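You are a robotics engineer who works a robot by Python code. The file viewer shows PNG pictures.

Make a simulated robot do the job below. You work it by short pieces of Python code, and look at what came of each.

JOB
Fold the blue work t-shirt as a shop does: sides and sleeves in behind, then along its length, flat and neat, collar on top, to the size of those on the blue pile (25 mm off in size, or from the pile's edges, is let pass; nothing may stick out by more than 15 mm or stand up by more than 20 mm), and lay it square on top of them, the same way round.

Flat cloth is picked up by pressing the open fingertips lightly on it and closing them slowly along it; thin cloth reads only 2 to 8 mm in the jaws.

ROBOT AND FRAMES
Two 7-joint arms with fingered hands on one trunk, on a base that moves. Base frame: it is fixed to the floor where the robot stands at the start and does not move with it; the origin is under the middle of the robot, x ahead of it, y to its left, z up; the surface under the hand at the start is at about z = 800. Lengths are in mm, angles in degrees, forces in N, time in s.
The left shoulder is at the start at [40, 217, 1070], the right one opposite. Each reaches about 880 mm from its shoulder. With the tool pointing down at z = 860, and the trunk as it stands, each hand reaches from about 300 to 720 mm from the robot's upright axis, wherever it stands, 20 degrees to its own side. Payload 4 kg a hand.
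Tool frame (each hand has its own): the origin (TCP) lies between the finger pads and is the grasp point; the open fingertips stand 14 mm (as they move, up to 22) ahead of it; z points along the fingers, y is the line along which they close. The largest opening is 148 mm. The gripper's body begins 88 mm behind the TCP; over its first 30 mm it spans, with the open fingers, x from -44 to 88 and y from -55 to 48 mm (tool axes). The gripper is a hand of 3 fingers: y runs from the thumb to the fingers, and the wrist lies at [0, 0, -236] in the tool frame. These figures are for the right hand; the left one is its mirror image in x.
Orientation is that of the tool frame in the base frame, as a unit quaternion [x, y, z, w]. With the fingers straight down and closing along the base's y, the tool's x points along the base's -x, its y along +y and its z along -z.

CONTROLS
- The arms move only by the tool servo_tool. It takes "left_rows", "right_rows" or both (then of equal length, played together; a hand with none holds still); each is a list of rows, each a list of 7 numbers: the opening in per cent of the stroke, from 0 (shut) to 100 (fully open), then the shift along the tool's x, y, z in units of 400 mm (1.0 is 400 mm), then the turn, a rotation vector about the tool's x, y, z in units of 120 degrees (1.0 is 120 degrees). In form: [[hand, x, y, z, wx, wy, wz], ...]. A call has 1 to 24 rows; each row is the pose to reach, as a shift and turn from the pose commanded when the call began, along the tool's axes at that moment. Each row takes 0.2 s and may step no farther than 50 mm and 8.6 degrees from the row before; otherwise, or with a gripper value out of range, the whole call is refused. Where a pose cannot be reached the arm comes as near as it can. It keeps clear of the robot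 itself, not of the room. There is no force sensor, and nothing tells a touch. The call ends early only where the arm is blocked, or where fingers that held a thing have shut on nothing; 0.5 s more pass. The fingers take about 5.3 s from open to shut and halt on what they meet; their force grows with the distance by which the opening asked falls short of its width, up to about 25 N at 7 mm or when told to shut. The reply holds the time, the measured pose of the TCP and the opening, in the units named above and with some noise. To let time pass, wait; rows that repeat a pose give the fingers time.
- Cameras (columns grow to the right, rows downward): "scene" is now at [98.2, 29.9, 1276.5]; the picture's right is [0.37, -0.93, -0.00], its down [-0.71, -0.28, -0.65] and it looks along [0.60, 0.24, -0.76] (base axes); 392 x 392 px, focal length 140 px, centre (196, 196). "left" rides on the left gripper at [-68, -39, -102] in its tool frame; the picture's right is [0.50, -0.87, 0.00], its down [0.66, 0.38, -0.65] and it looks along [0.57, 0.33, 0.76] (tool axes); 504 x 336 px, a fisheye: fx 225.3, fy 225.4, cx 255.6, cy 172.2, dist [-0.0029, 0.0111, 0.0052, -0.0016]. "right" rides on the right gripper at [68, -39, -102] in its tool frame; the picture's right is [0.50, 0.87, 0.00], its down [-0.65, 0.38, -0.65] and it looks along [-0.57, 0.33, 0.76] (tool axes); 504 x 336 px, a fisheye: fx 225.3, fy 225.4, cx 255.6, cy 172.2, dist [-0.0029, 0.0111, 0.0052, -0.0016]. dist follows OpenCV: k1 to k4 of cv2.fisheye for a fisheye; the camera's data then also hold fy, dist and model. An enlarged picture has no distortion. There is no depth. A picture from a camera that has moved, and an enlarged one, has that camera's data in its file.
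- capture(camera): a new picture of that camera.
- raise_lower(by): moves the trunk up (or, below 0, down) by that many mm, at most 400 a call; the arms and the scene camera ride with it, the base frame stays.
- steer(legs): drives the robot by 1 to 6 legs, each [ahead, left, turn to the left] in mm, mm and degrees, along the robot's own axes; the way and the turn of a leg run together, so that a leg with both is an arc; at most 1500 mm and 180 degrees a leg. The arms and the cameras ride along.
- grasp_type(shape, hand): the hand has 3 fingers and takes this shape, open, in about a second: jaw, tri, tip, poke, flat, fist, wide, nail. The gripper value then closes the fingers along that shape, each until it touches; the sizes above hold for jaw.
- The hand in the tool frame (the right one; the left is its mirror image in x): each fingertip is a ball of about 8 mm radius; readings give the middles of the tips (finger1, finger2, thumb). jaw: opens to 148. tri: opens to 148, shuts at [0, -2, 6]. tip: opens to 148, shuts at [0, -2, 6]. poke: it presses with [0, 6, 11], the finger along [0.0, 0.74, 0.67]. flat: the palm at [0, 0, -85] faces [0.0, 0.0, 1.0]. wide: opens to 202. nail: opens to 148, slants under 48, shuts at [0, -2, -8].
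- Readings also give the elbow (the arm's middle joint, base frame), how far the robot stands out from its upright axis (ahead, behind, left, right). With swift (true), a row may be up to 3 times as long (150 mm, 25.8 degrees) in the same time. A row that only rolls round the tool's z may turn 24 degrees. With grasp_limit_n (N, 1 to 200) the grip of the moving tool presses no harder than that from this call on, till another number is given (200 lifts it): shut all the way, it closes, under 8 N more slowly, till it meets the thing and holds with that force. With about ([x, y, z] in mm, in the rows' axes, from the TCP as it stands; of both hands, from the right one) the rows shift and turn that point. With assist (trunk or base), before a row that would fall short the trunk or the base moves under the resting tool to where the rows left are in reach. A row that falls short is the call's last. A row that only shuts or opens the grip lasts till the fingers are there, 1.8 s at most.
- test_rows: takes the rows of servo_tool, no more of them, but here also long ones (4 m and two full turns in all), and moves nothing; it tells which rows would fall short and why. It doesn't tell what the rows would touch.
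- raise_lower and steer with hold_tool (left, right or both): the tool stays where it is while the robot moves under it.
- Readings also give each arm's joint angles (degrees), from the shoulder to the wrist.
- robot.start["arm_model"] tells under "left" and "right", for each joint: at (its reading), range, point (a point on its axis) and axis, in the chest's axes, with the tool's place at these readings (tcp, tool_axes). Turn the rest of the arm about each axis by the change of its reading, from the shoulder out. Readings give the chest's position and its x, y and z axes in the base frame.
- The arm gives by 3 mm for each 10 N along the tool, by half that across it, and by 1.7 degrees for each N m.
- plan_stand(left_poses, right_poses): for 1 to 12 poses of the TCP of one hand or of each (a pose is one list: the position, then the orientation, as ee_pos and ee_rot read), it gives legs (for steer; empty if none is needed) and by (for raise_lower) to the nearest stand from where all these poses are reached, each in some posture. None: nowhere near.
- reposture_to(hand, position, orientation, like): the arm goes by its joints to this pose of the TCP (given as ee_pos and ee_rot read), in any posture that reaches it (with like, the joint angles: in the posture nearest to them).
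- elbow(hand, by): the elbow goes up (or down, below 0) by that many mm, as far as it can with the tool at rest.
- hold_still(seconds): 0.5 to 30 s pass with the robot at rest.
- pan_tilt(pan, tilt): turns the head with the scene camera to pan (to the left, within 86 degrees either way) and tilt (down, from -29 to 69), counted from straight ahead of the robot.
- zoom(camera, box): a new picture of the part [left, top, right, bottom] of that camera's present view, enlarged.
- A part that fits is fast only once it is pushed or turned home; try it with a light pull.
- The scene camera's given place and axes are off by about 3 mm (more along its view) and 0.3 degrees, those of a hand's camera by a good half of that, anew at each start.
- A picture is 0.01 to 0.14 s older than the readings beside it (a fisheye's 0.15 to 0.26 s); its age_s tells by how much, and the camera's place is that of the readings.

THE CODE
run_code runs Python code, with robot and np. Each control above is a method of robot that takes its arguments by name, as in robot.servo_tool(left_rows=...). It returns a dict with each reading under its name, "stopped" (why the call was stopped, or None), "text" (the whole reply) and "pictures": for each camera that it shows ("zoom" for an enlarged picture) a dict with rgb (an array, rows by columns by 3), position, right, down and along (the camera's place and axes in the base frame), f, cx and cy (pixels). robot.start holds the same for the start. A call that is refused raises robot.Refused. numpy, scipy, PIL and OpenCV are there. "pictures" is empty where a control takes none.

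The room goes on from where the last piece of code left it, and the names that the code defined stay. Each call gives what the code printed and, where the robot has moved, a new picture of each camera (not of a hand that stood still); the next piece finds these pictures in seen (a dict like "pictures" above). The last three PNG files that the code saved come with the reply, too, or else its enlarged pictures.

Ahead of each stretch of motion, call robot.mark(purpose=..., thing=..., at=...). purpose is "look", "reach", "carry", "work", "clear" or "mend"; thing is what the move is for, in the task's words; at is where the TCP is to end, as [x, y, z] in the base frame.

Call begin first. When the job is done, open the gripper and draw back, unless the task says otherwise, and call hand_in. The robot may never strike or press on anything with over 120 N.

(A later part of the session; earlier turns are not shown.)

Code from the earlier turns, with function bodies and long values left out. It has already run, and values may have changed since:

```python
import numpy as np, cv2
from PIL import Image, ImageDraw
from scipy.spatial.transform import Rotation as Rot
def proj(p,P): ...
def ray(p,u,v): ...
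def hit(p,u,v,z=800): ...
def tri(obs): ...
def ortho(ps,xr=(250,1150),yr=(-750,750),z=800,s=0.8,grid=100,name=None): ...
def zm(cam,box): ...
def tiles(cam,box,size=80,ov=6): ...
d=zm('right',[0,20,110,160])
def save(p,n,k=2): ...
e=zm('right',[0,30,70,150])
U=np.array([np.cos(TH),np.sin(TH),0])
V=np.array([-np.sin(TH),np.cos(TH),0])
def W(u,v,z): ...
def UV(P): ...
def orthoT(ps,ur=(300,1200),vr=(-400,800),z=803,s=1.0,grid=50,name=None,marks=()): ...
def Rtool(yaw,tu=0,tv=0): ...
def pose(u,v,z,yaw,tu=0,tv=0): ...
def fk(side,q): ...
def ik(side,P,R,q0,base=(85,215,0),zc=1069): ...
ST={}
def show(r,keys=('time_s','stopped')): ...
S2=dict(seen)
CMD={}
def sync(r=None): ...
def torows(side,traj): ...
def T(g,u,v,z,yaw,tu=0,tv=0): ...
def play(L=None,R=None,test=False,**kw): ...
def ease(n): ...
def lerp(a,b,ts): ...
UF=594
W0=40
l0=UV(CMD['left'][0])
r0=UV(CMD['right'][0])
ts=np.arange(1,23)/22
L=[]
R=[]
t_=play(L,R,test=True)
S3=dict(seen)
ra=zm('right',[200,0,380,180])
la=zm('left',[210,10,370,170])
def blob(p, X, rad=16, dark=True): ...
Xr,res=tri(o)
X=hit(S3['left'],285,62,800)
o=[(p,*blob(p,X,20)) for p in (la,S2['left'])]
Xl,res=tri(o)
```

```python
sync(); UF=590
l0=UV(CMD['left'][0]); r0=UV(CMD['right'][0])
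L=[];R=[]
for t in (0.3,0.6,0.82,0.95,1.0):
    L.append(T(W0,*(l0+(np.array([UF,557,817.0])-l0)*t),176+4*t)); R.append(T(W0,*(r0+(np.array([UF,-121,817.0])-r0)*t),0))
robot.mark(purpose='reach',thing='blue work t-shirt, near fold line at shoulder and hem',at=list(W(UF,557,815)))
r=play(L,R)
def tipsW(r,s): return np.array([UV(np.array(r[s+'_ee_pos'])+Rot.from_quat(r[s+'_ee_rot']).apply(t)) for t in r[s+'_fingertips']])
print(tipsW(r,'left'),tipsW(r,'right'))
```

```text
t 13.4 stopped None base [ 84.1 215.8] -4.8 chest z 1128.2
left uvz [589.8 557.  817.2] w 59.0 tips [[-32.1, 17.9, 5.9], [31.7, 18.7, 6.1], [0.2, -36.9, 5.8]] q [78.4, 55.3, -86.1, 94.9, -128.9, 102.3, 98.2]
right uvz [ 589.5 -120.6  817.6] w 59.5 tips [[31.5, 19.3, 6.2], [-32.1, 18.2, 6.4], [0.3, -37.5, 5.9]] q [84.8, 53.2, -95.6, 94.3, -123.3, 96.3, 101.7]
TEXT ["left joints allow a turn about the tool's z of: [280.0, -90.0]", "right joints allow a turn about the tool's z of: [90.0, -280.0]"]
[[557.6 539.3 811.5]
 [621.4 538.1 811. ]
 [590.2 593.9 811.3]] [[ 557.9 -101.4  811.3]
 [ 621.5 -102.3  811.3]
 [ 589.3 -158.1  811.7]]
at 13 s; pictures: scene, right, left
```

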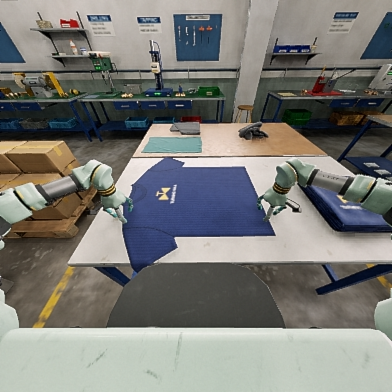

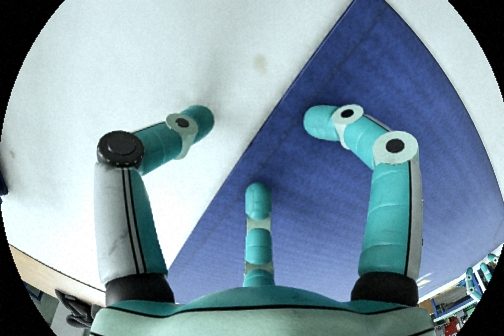

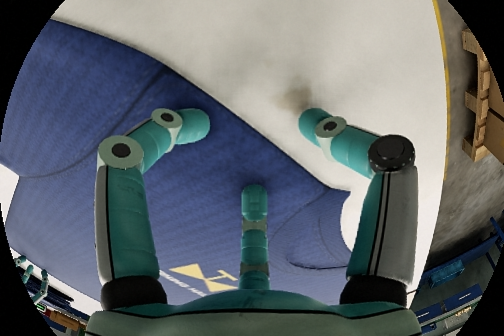

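```python
r=play([T(W0,UF,557,813.5,180)],[T(W0,UF,-121,813.2,0)])
print(tipsW(r,'left'),tipsW(r,'right'))
```

```text
t 13.9 stopped None base [ 84.1 215.8] -4.8 chest z 1128.3
left uvz [590.  556.7 816.1] w 59.0 tips [[-32.1, 17.9, 5.9], [32.0, 19.3, 4.5], [0.2, -36.9, 5.8]] q [78.2, 55.2, -86.0, 94.8, -128.9, 102.0, 98.3]
right uvz [ 589.7 -120.8  815.7] w 59.5 tips [[31.2, 19.1, 5.0], [-31.8, 19.3, 5.2], [0.3, -37.5, 5.9]] q [84.5, 53.1, -95.5, 94.1, -123.3, 96.0, 101.7]
TEXT ["left joints allow a turn about the tool's z of: [280.0, -90.0]", "right joints allow a turn about the tool's z of: [90.0, -280.0]"]
[[557.7 539.  810.3]
 [621.8 537.2 811.6]
 [590.4 593.6 810.1]] [[ 558.5 -101.8  810.6]
 [ 621.5 -101.4  810.6]
 [ 589.5 -158.3  809.8]]
at 14 s; pictures: scene
```

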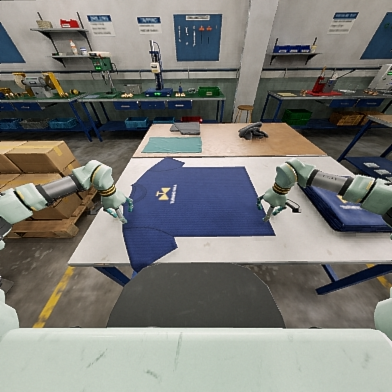

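```python
robot.mark(purpose='work',thing='blue work t-shirt, pinch the near fold line',at=list(W(UF,543,814)))
def closing(gs,zl,zr):
    L=[];R=[]
    for g in gs:
        sh=0.5*0.74*(W0-max(g,3))
        L.append(T(g,UF,557-sh,zl,180)); R.append(T(g,UF,-121+sh,zr,0))
    return L,R
r=play(*closing(np.linspace(40,20,7)[1:],813.0,813.2))
print(tipsW(r,'left'),tipsW(r,'right'))
def hz(box=(170,70,350,250)):
    a=zm('left',box); b=zm('right',box)
    Image.fromarray(np.hstack([a['rgb'],b['rgb']])).resize((1512,756),Image.BICUBIC).save('hz.png'); return a,b
hz();
```

```text
t 15.6 stopped None base [ 84.1 215.8] -4.8 chest z 1128.3
left uvz [589.6 549.6 814.7] w 28.3 tips [[-16.4, 9.4, 4.0], [16.3, 9.0, 3.9], [0.3, -21.4, 6.0]] q [78.0, 54.5, -86.0, 95.5, -129.6, 102.3, 100.1]
right uvz [ 589.4 -113.2  815.2] w 28.6 tips [[18.4, 10.1, 4.8], [-18.3, 10.4, 5.3], [0.0, -23.5, 5.8]] q [84.3, 52.5, -95.4, 94.6, -123.6, 96.1, 102.9]
TEXT ["left joints allow a turn about the tool's z of: [280.0, -90.0]", "right joints allow a turn about the tool's z of: [90.0, -280.0]"]
[[573.2 540.1 810.7]
 [605.9 540.6 810.8]
 [589.8 571.  808.8]] [[ 570.9 -103.1  810.4]
 [ 607.6 -102.8  809.9]
 [ 589.4 -136.7  809.4]]
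at 16 s; pictures: scene, right, left, hz.png
```

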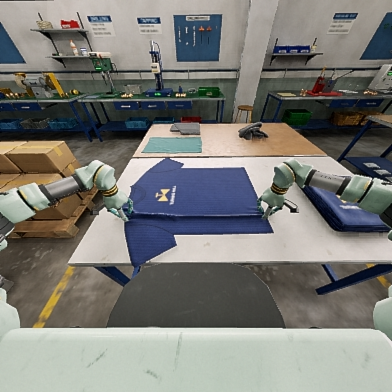

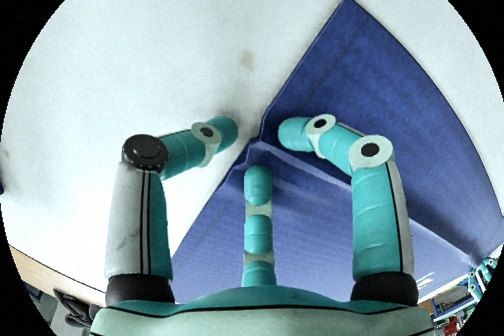

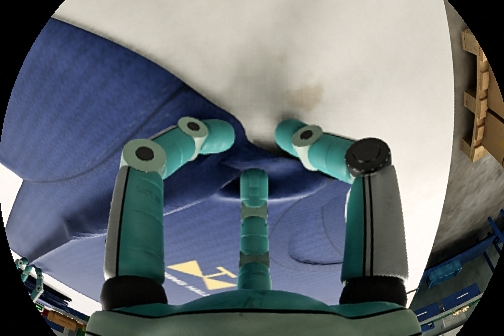

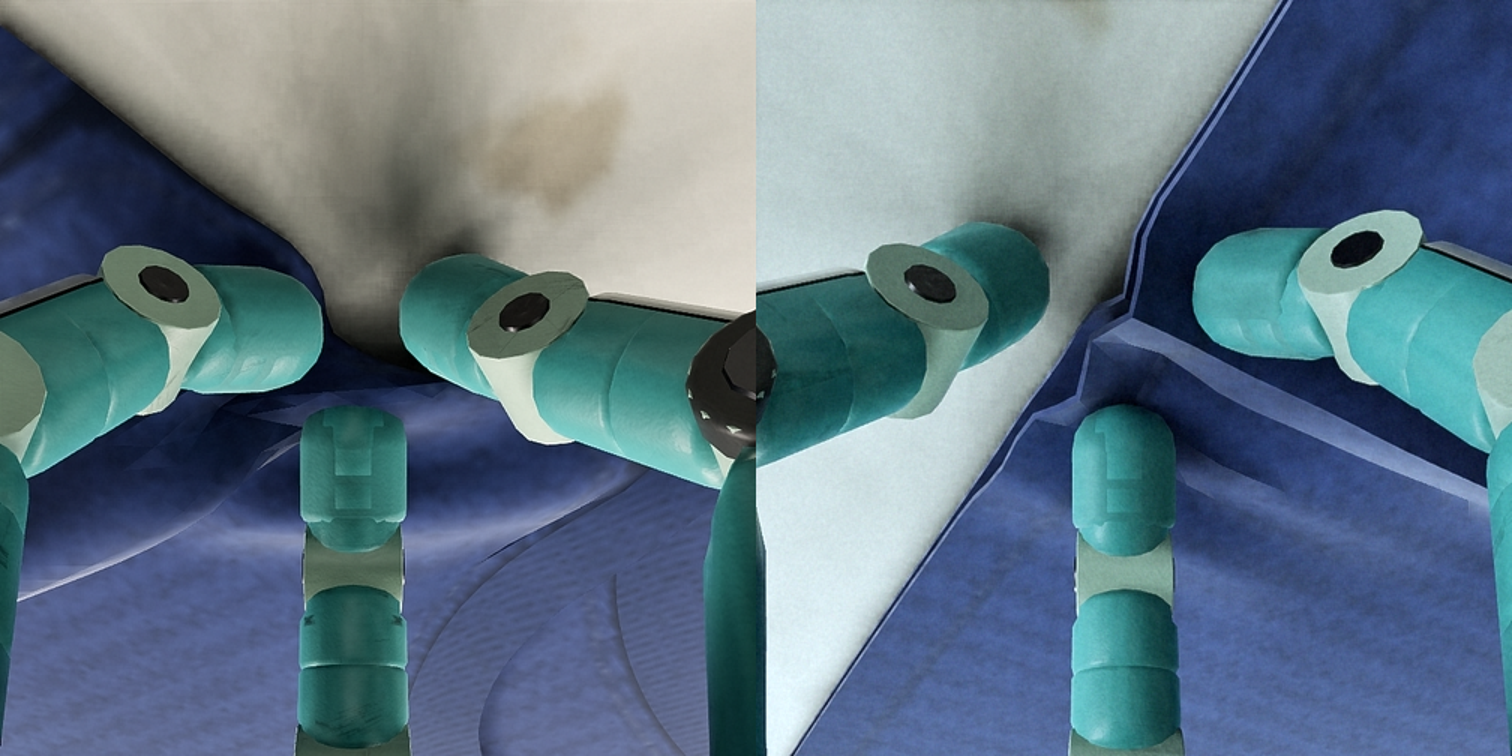

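```python
r=play(*closing(list(np.linspace(20,0,6)[1:])+[0,0],813.2,813.2))
print(tipsW(r,'left'),tipsW(r,'right'))
hz();
save(zm('scene',[100,140,300,280]),'s.png',3)
```

```text
t 18.6 stopped None base [ 84.1 215.8] -4.8 chest z 1128.2
left uvz [589.7 543.7 814.3] w 9.4 tips [[-2.9, 0.9, 1.7], [8.4, 4.7, 3.9], [0.0, -8.5, 4.2]] q [77.9, 54.0, -86.0, 95.9, -129.8, 102.4, 101.0]
right uvz [ 590.  -107.2  814.3] w 9.4 tips [[9.1, 4.7, 4.4], [-7.7, 3.5, 3.8], [0.2, -8.9, 3.5]] q [84.2, 51.9, -95.3, 94.9, -123.9, 96.2, 103.7]
TEXT ["left joints allow a turn about the tool's z of: [280.0, -90.0]", "right joints allow a turn about the tool's z of: [90.0, -280.0]"]
[[586.8 542.8 812.6]
 [598.1 539.1 810.4]
 [589.7 552.3 810.1]] [[ 580.9 -102.6  809.9]
 [ 597.7 -103.7  810.5]
 [ 589.8 -116.1  810.8]]
at 19 s; pictures: scene, right, left, hz.png, s.png
```

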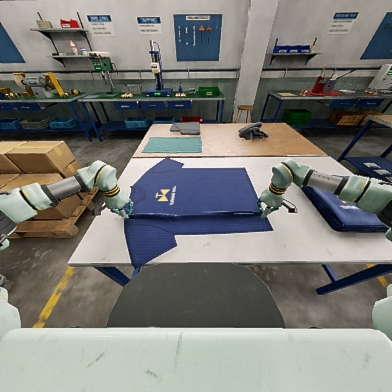

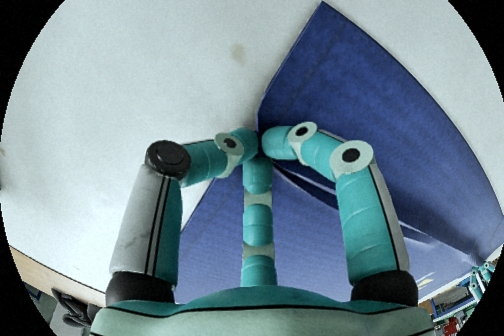

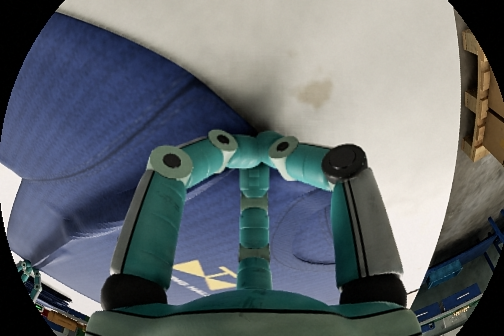

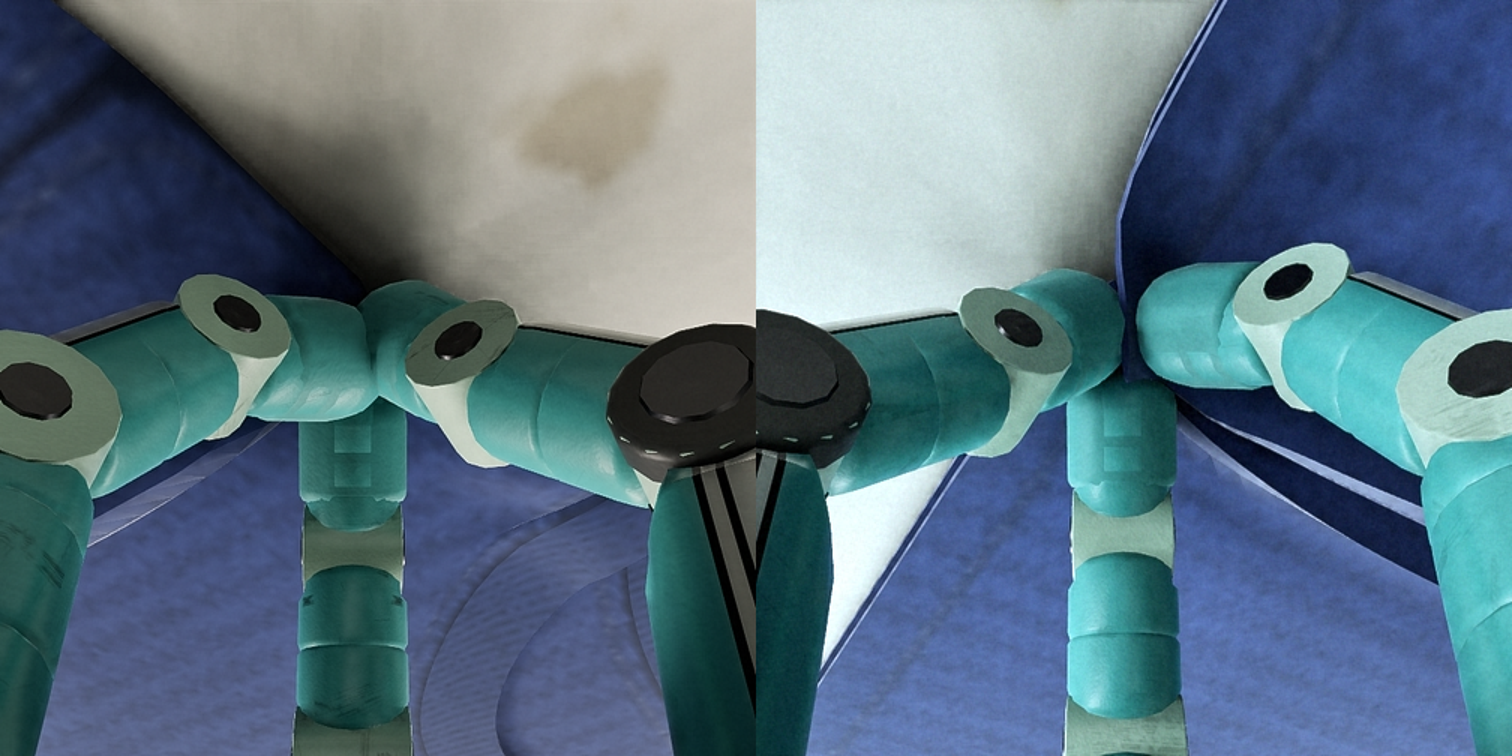

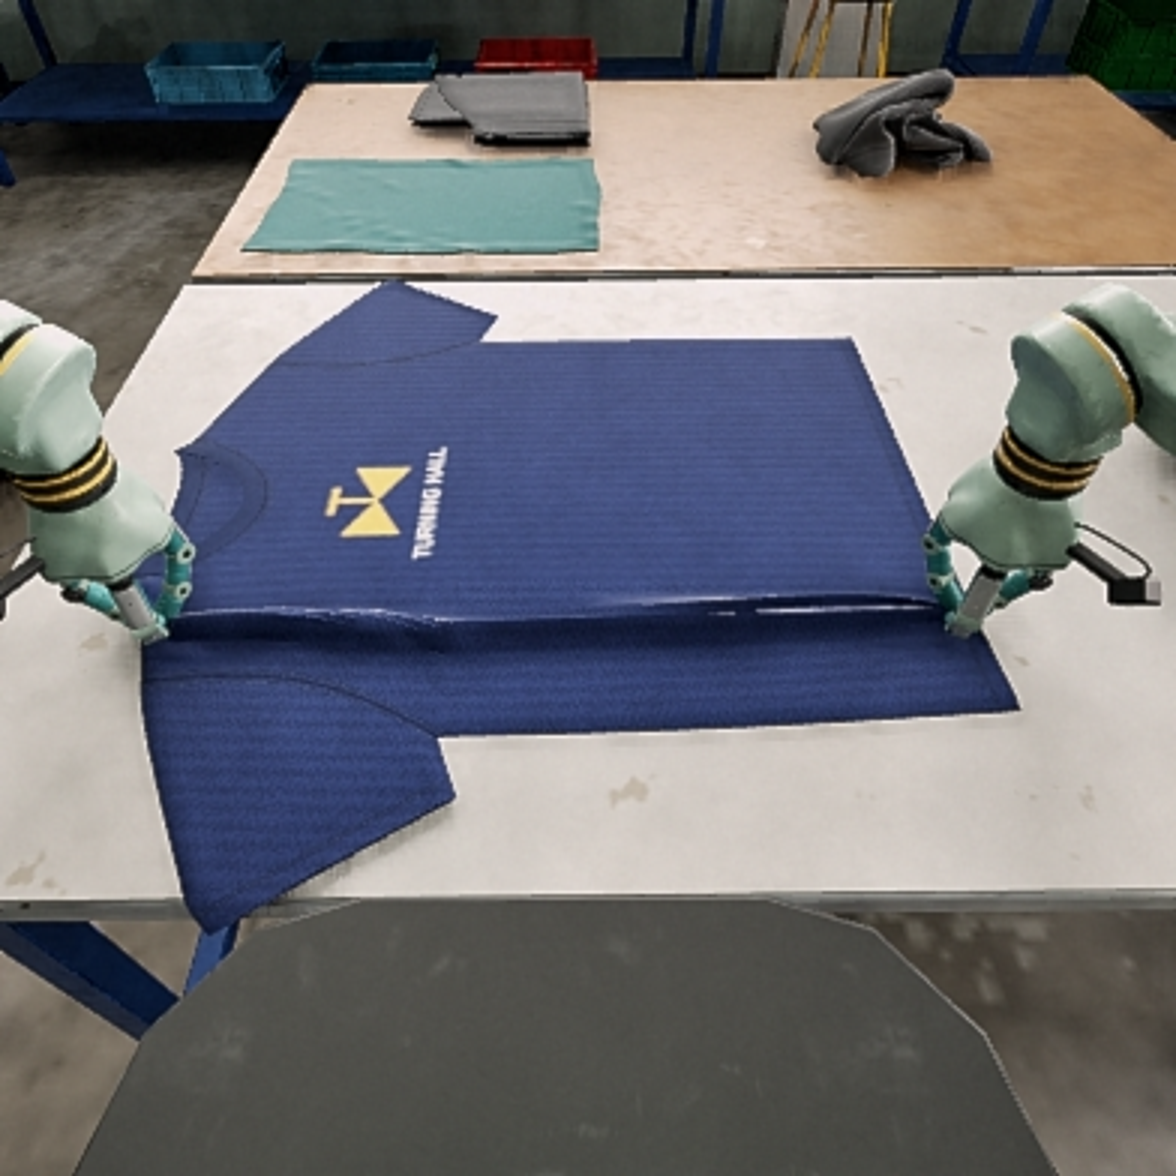

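```python
VL=557-0.37*37; VR=-121+0.37*37
robot.mark(purpose='work',thing='blue work t-shirt, fold the near side and sleeve in behind',at=list(W(440,VL,822)))
L=[T(0,UF+du,VL,813.2+dz,180) for du,dz in ((1,6),(4,16),(9,30),(14,42))]
R=[T(0,UF+du,VR,813.2+dz,0) for du,dz in ((1,6),(4,16),(9,30),(14,42))]
r=play(L,R)
hz();
save(zm('scene',[100,140,300,280]),'s.png',3)
```

```text
t 19.9 stopped None base [ 84.1 215.8] -4.8 chest z 1128.2
left uvz [603.9 542.8 855.6] w 9.4 tips [[-2.9, 0.9, 1.7], [8.4, 4.7, 3.9], [0.0, -8.5, 4.2]] q [83.4, 52.8, -86.3, 93.6, -128.7, 107.6, 97.2]
right uvz [ 603.6 -107.4  855.2] w 9.4 tips [[9.1, 4.7, 4.4], [-7.7, 3.5, 3.8], [0.2, -8.6, 3.3]] q [89.2, 50.8, -95.2, 92.6, -122.3, 101.2, 99.8]
TEXT ["left joints allow a turn about the tool's z of: [280.0, -100.0]", "right joints allow a turn about the tool's z of: [100.0, -280.0]"]
at 20 s; pictures: scene, right, left, hz.png, s.png
```

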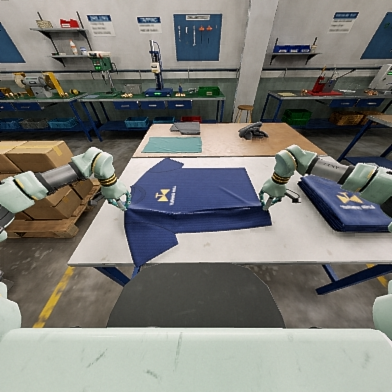

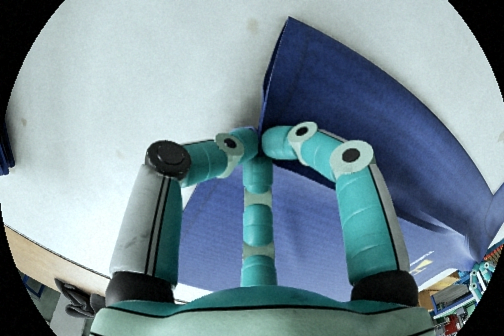

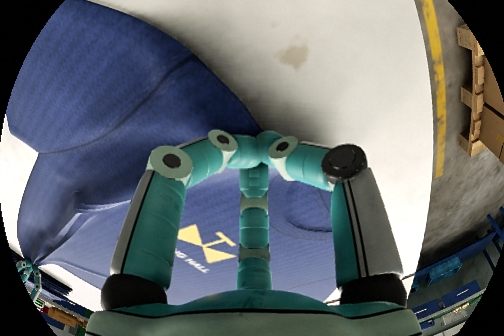

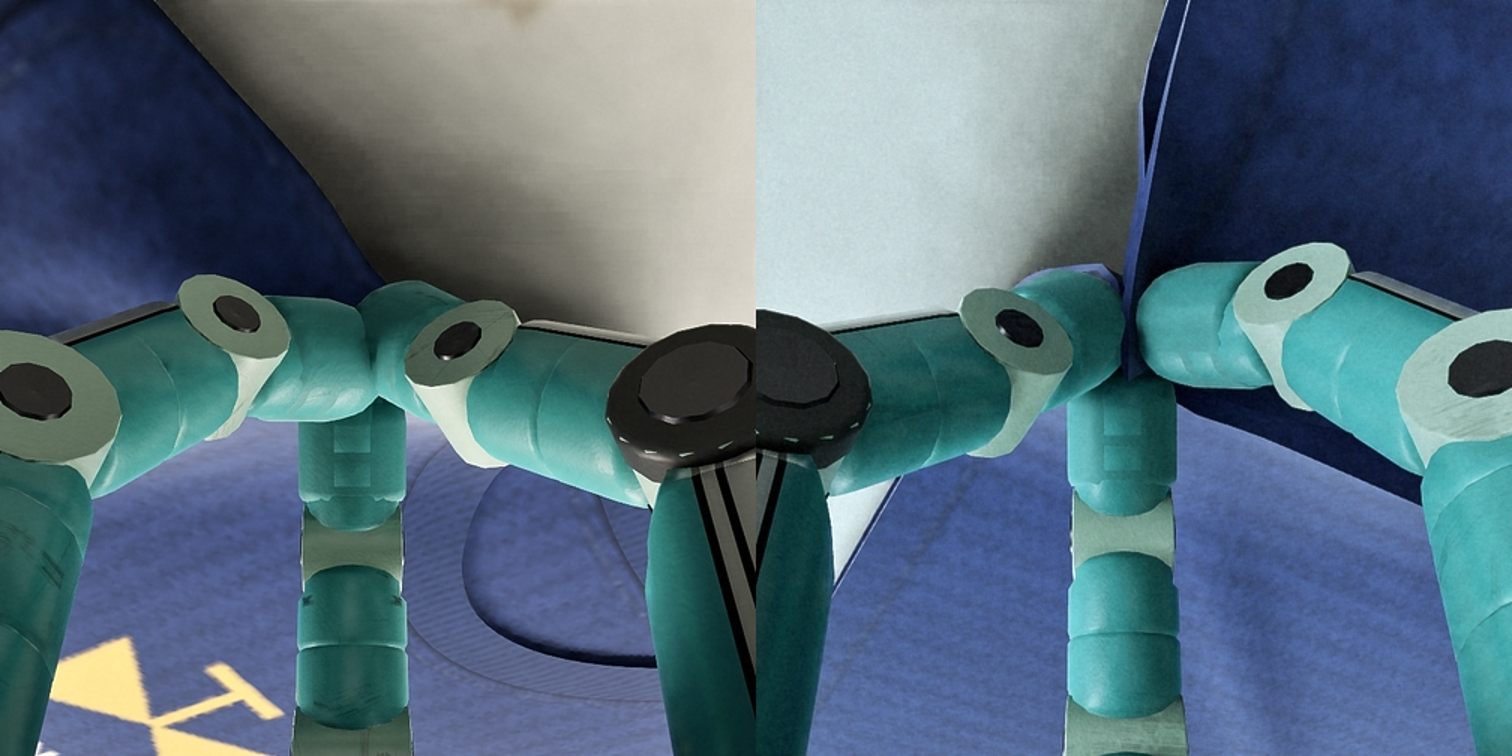

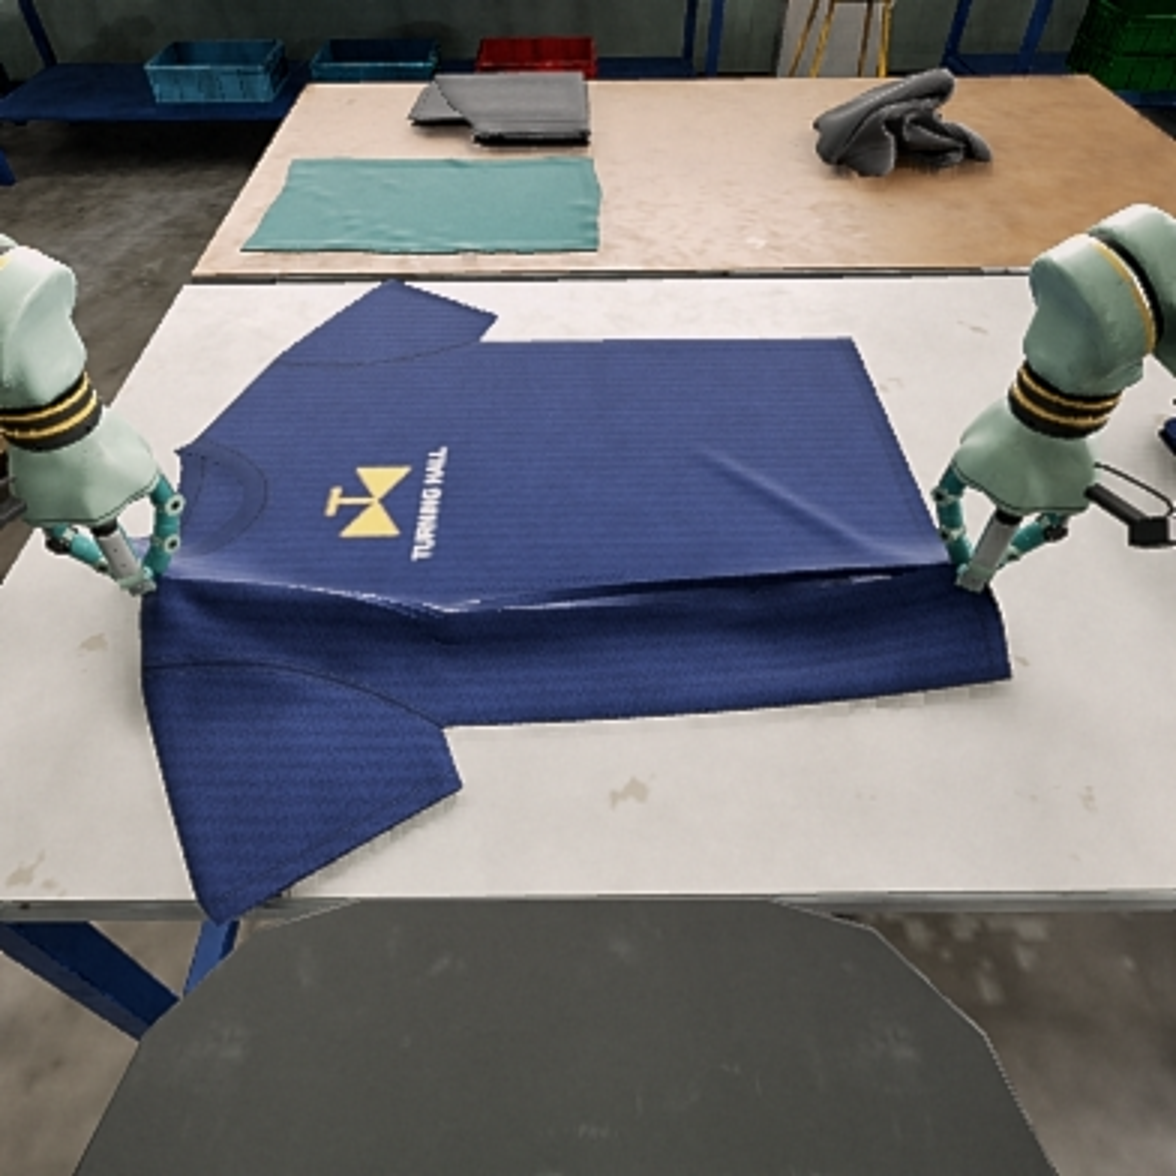

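```python
def seg(p0,p1,n,e=True): return lerp(p0,p1,ease(n) if e else np.arange(1,n+1)/n)
# state: u, z, tilt, spread
def two(states,g=0):
    return [T(g,u,VL+s,z,180,tu) for u,z,tu,s in states],[T(g,u,VR-s,z,0,tu) for u,z,tu,s in states]
st=seg((604,855.2,0,0),(675,965,12,4),8)
r=play(*two(st))
hz();
save(zm('scene',[80,100,320,280]),'s.png',3)
```

```text
t 22.3 stopped None base [ 84.1 215.8] -4.8 chest z 1128.2
left uvz [675.1 546.3 964.9] w 9.4 tips [[-2.9, 0.9, 1.7], [8.8, 6.2, 3.2], [0.0, -8.5, 4.2]] q [94.2, 49.7, -83.6, 86.3, -130.4, 109.4, 91.7]
right uvz [ 674.9 -111.3  965.1] w 9.4 tips [[9.1, 4.7, 4.4], [-7.7, 3.5, 3.8], [0.2, -8.6, 3.3]] q [99.2, 47.7, -92.1, 85.0, -123.6, 103.3, 94.3]
TEXT ["left joints allow a turn about the tool's z of: [270.0, -100.0]", "right joints allow a turn about the tool's z of: [100.0, -270.0]"]
at 23 s; pictures: scene, right, left, hz.png, s.png
```

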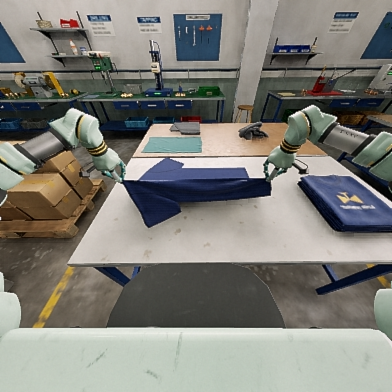

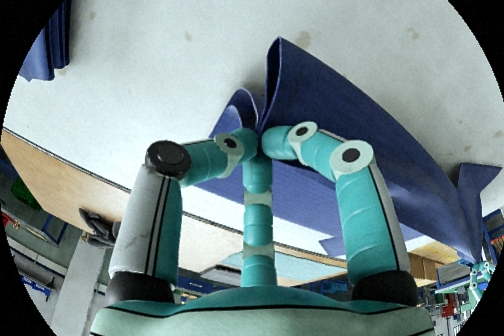

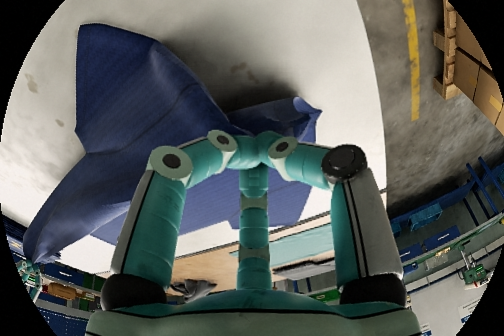

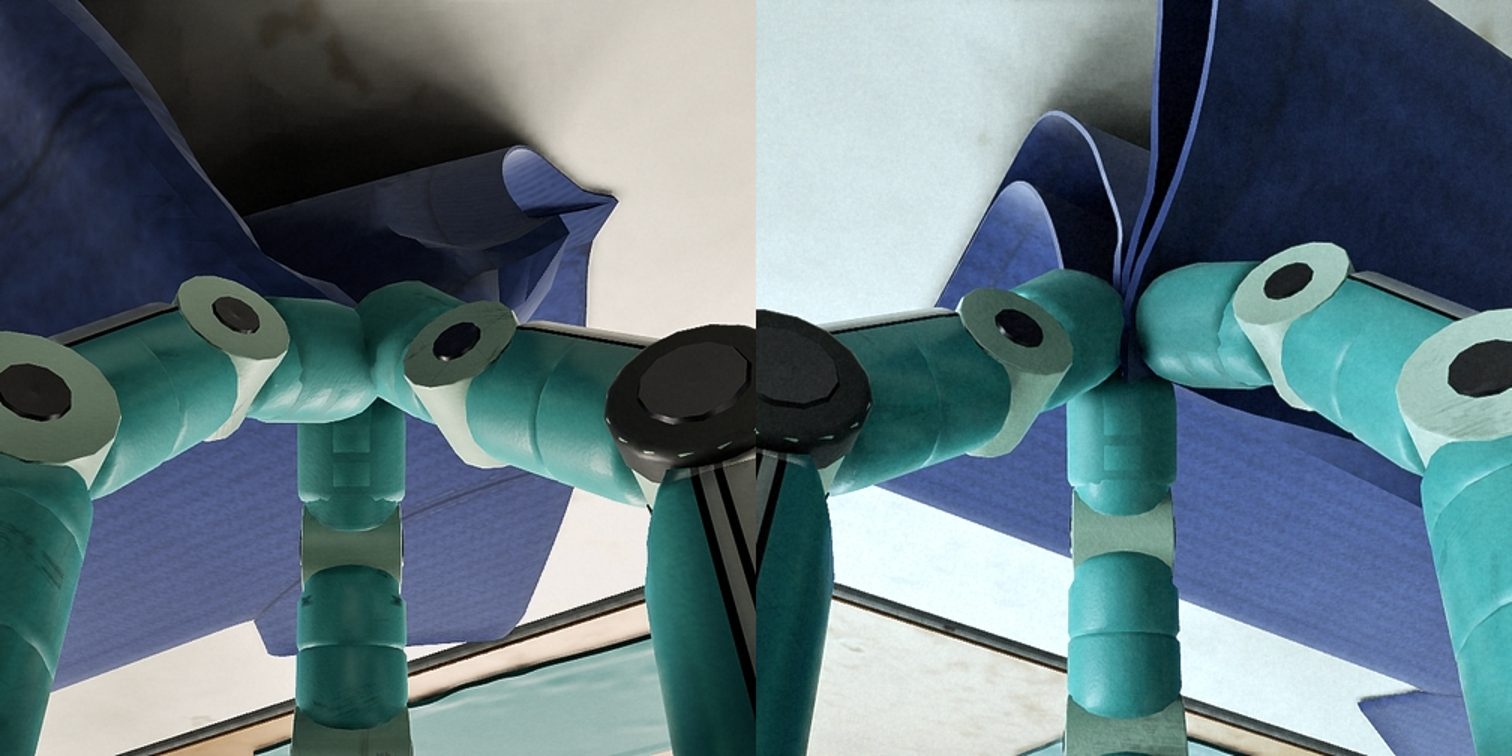

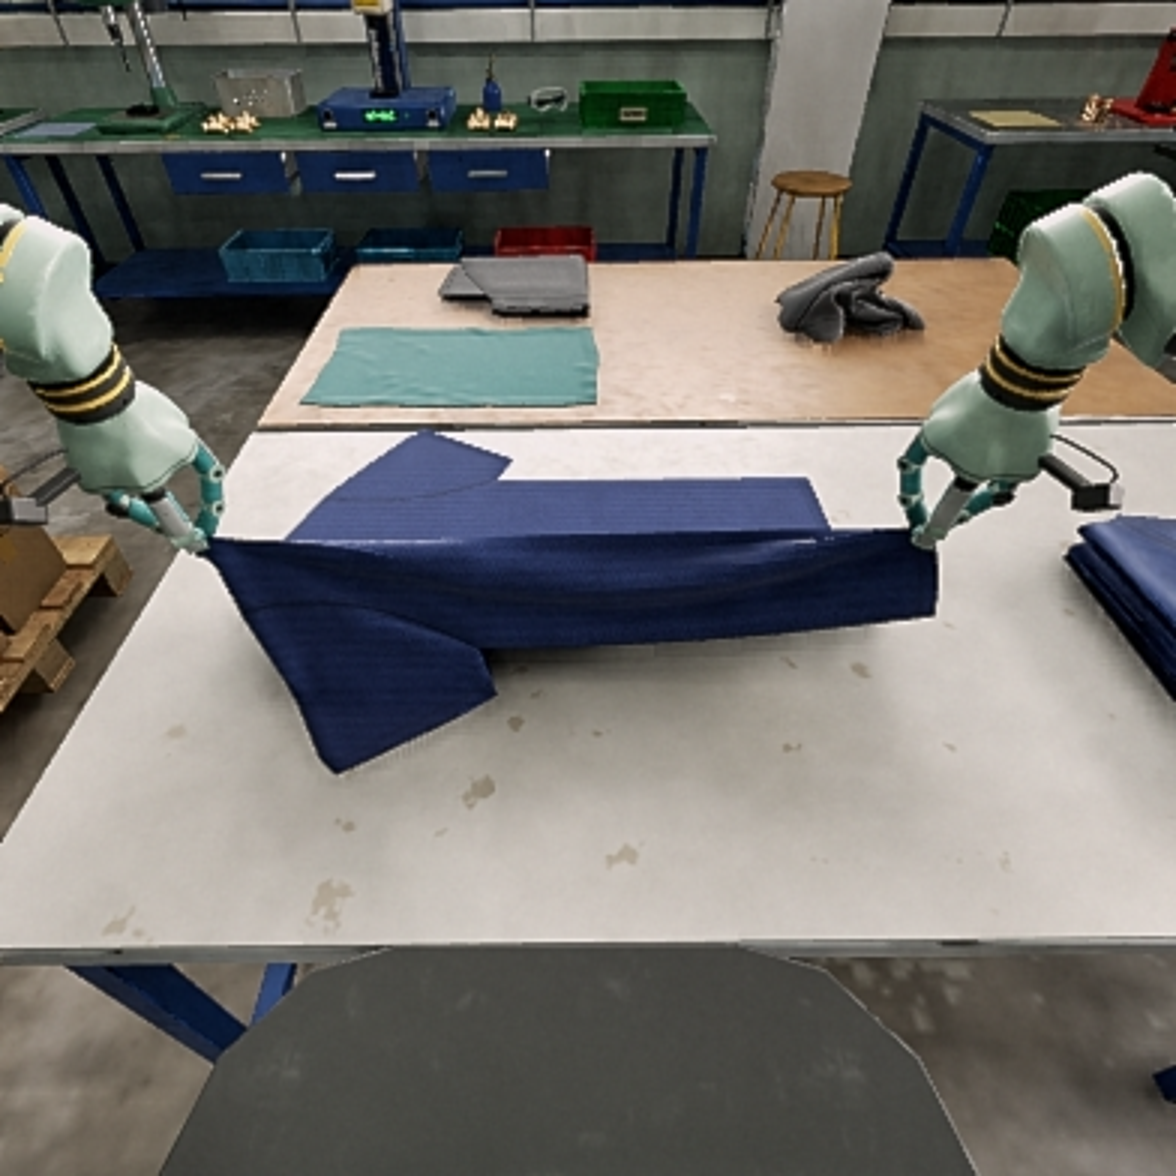

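```python
st=seg((675,965,12,4),(750,1088,25,4),8)
r=play(*two(st))
hz();
save(zm('scene',[60,60,340,280]),'s.png',3)
```

```text
t 25.0 stopped None base [ 84.1 215.8] -4.8 chest z 1127.7
left uvz [ 750.1  546.9 1087.7] w 9.1 tips [[-2.9, 0.9, 1.7], [8.8, 6.2, 3.2], [0.0, -8.5, 4.2]] q [104.5, 42.4, -81.7, 71.3, -132.6, 107.7, 84.4]
right uvz [ 750.  -111.1 1087.8] w 9.4 tips [[9.1, 4.7, 4.4], [-7.7, 3.5, 3.8], [0.3, -8.1, 3.9]] q [109.0, 40.7, -90.8, 69.8, -123.4, 100.6, 87.6]
TEXT ["left joints allow a turn about the tool's z of: [260.0, -100.0]", "right joints allow a turn about the tool's z of: [100.0, -260.0]"]
at 26 s; pictures: scene, right, left, hz.png, s.png
```

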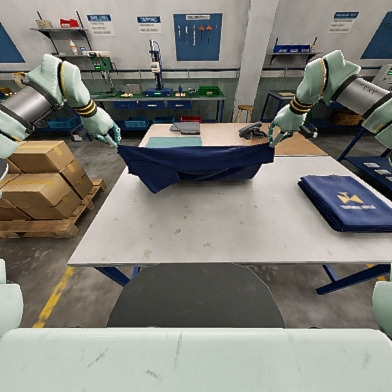

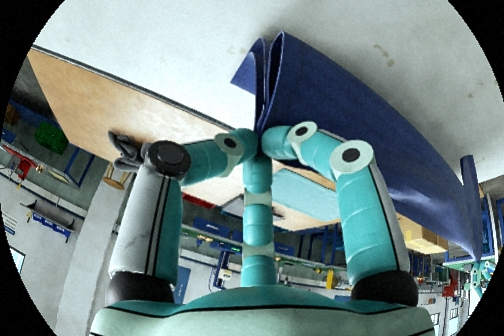

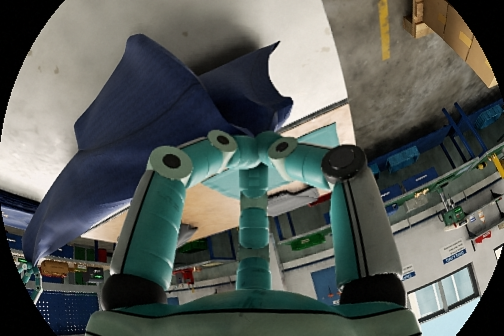

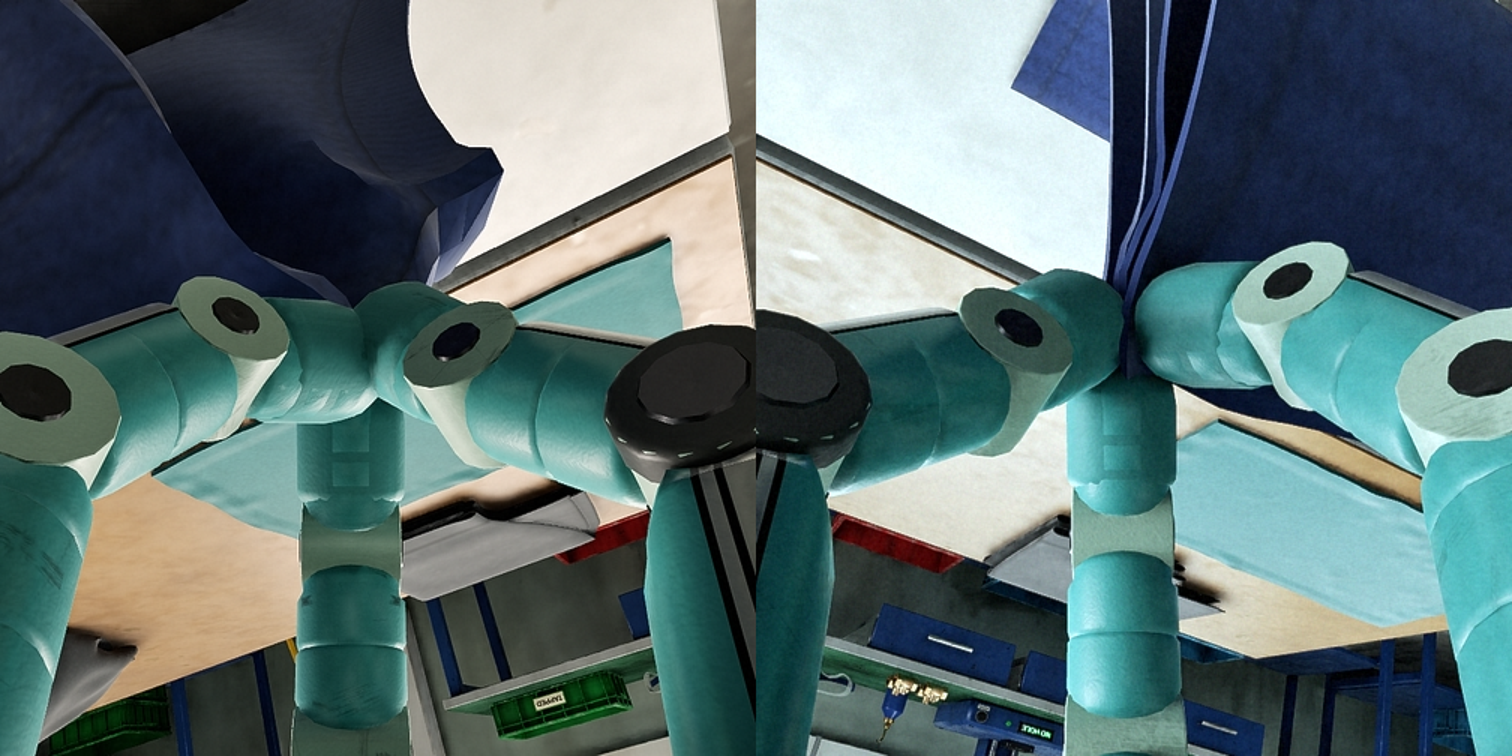

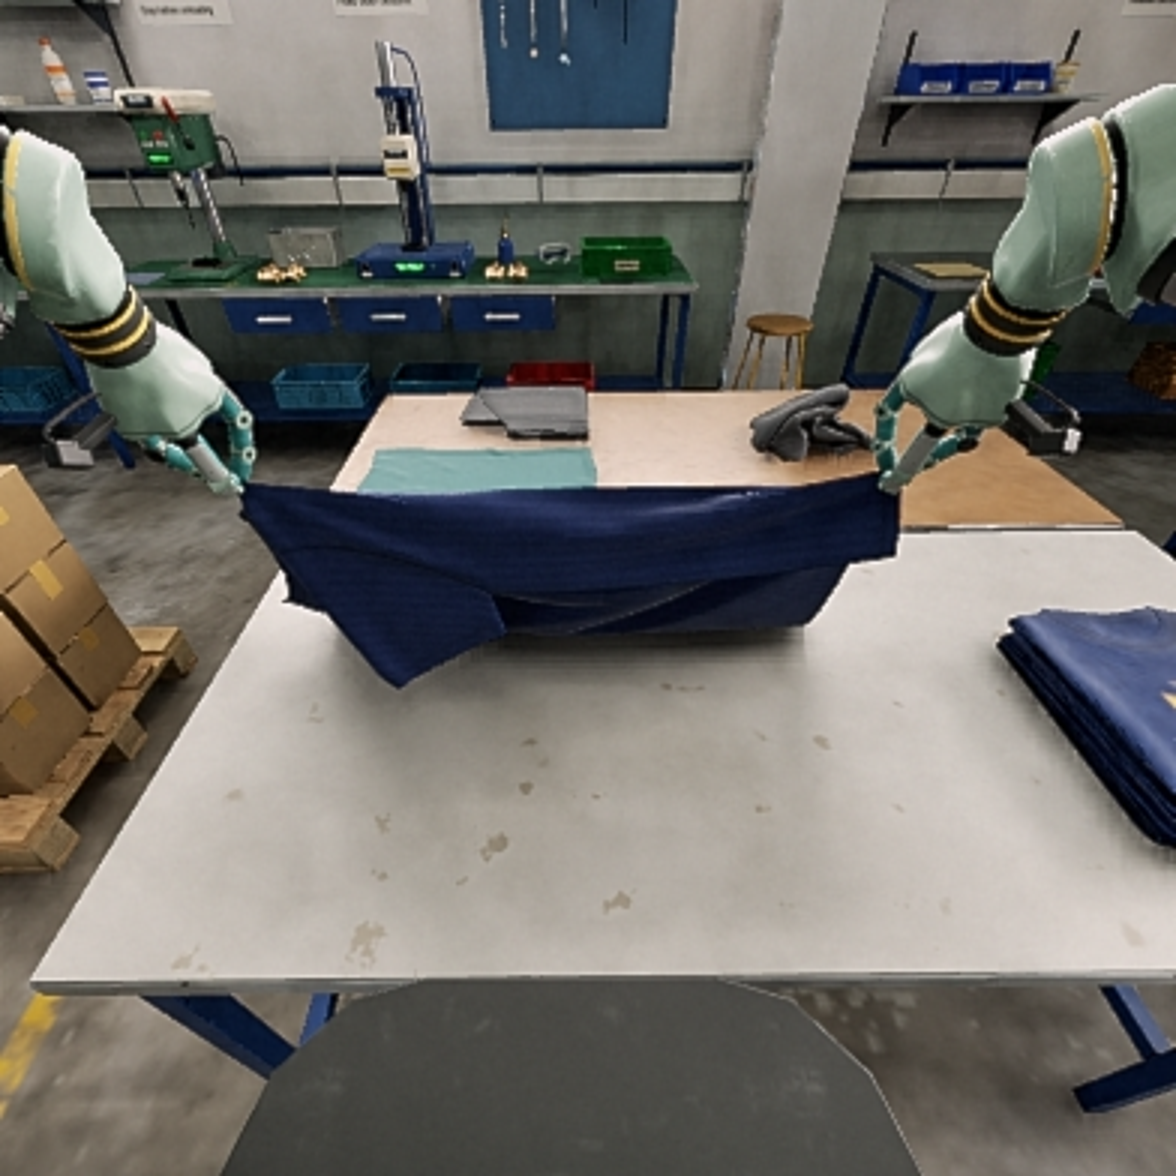

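```python
zs=zm('scene',[60,60,340,280])
X,res=tri([(zs,400/3,688/3),(seen['left'],135,35)]); print('sleeve tip',UV(X),res)
X,res=tri([(zs,505/3,634/3),(seen['left'],75,138)]); print('cuff low',UV(X),res)
X,res=tri([(zs,896/3,556/3),(seen['right'],281,32)]); print('hem corner',UV(X),res)
print('far hem corner',UV(hit(seen['right'],231,82,802)))
save(zm('left',[60,10,320,200]),'a.png'); save(zm('right',[200,10,500,280]),'b.png')
```

```text
sleeve tip [716.8 425.2 825.8] [array([-0.6,  0.7]), array([-0.1,  2.1])]
cuff low [720.9 282.2 920.4] [array([ 0.8, -2.2]), array([-1.1, -5. ])]
hem corner [ 718.6 -127.9 1010.3] [array([0.4, 0.4]), array([0.3, 2.7])]
far hem corner [ 978.8 -120.5  802. ]
at 26 s; pictures: a.png, b.png
```

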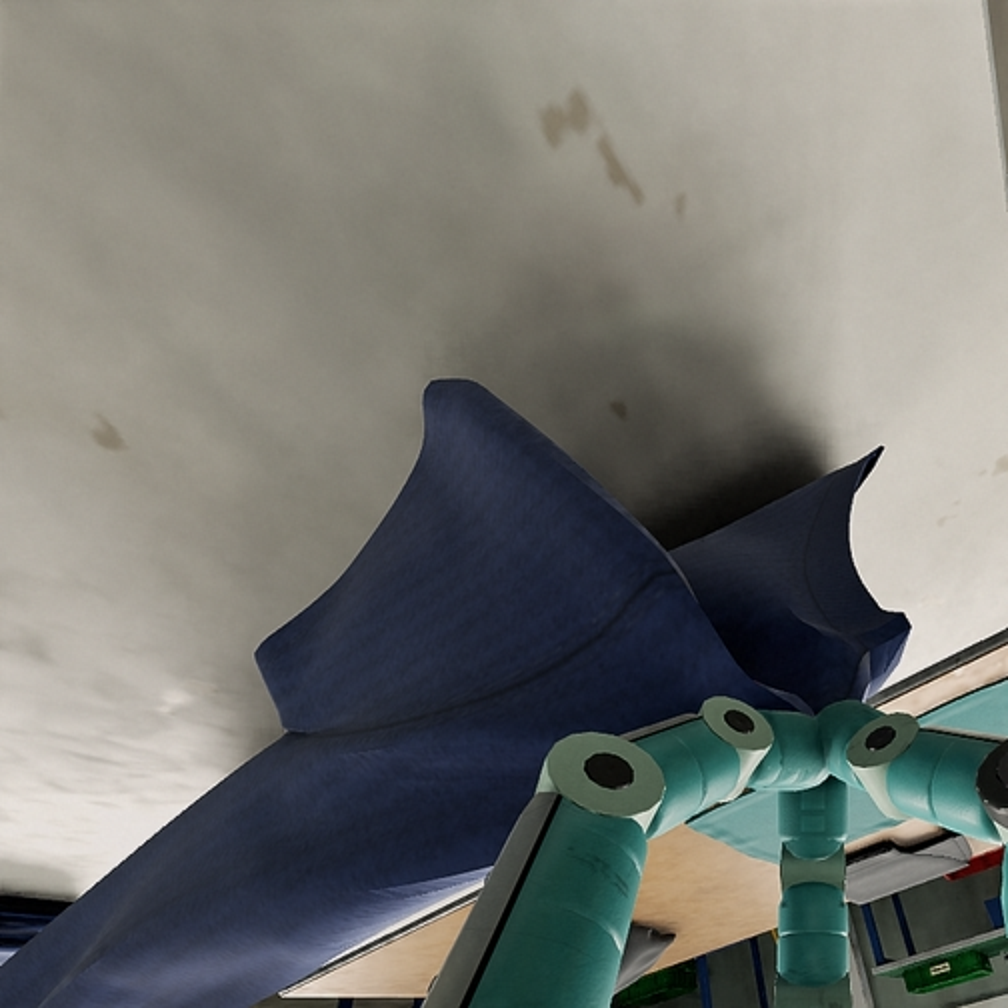

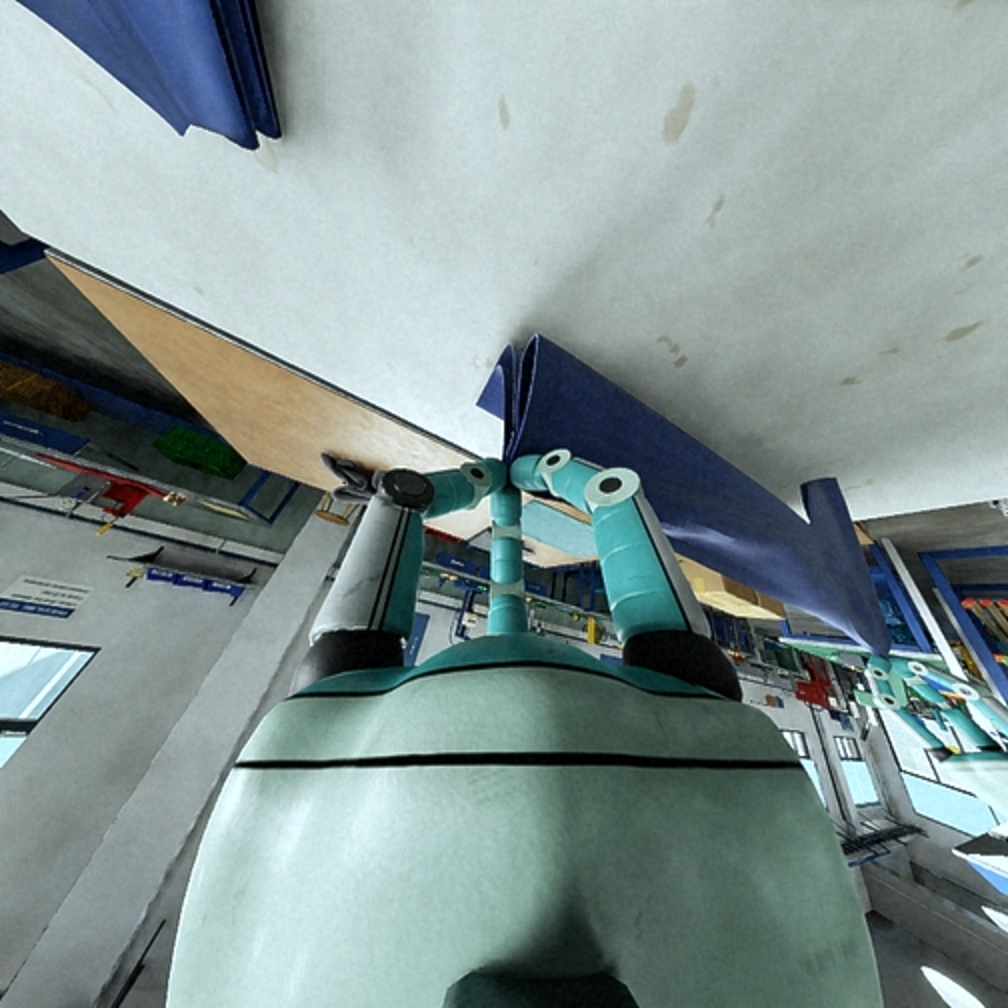

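```python
from scipy.interpolate import PchipInterpolator
def path(way,step=22,ease_ends=True,n=None):
    way=np.array(way,float); s=np.r_[0,np.cumsum(np.linalg.norm(np.diff(way[:,:2],axis=0),axis=1)+1e-6)]
    n=n or int(np.ceil(s[-1]/step)); f=PchipInterpolator(s,way); t=ease(n) if ease_ends else np.arange(1,n+1)/n
    return list(f(t*s[-1]))
stA=path([(750,1088,25,4),(795,1082,33,4),(800,1068,34,4),(780,1054,34,4),(730,1033,33,4),(660,978,31,4),(600,935,28,4)],step=20)
stB=path([(600,935,28,4),(540,900,24,4),(480,862,18,4),(445,834,14,4),(430,822,12,4)],step=18)
print(len(stA),len(stB))
play(*two(stA),test=True); play(*two([stA[-1]]+stB),test=True);
```

```text
16 12
every row is in reach
left fingertips at the last pose, as now bent (base frame): [[640.0, 495.0, 932.0], [652.0, 489.0, 935.0], [645.0, 504.0, 931.0]]
right fingertips at the last pose, as now bent (base frame): [[583.0, -154.0, 927.0], [598.0, -157.0, 935.0], [590.0, -169.0, 932.0]]
every row is in reach
left fingertips at the last pose, as now bent (base frame): [[470.0, 509.0, 820.0], [482.0, 503.0, 820.0], [474.0, 518.0, 818.0]]
right fingertips at the last pose, as now bent (base frame): [[412.0, -140.0, 817.0], [428.0, -142.0, 820.0], [419.0, -155.0, 818.0]]
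at 26 s; pictures: scene
```

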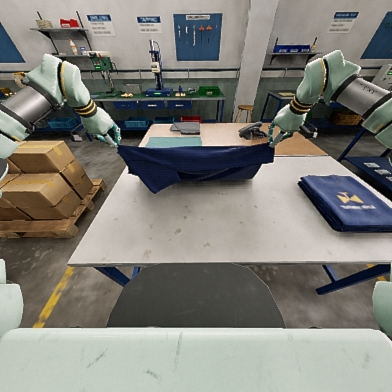

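```python
r=play(*two(stA))
save(zm('left',[20,0,340,250]),'a.png'); save(zm('right',[200,10,500,280]),'b.png')
save(zm('scene',[80,100,320,280]),'s.png',3)
```

```text
t 29.9 stopped None base [ 84.1 215.8] -4.8 chest z 1131.7
left uvz [599.7 546.8 935. ] w 9.1 tips [[-2.9, 0.9, 1.7], [8.8, 6.2, 3.2], [0.0, -8.5, 4.2]] q [82.9, 66.4, -78.4, 120.8, -141.9, 95.4, 117.0]
right uvz [ 600.1 -110.9  935.1] w 9.4 tips [[9.1, 4.7, 4.4], [-7.7, 3.5, 3.8], [0.3, -8.1, 3.9]] q [91.6, 64.7, -89.5, 119.8, -138.4, 89.8, 120.9]
TEXT ["left joints allow a turn about the tool's z of: [310.0, -80.0]", "right joints allow a turn about the tool's z of: [80.0, -310.0]"]
at 31 s; pictures: scene, right, left, a.png, b.png, s.png
```

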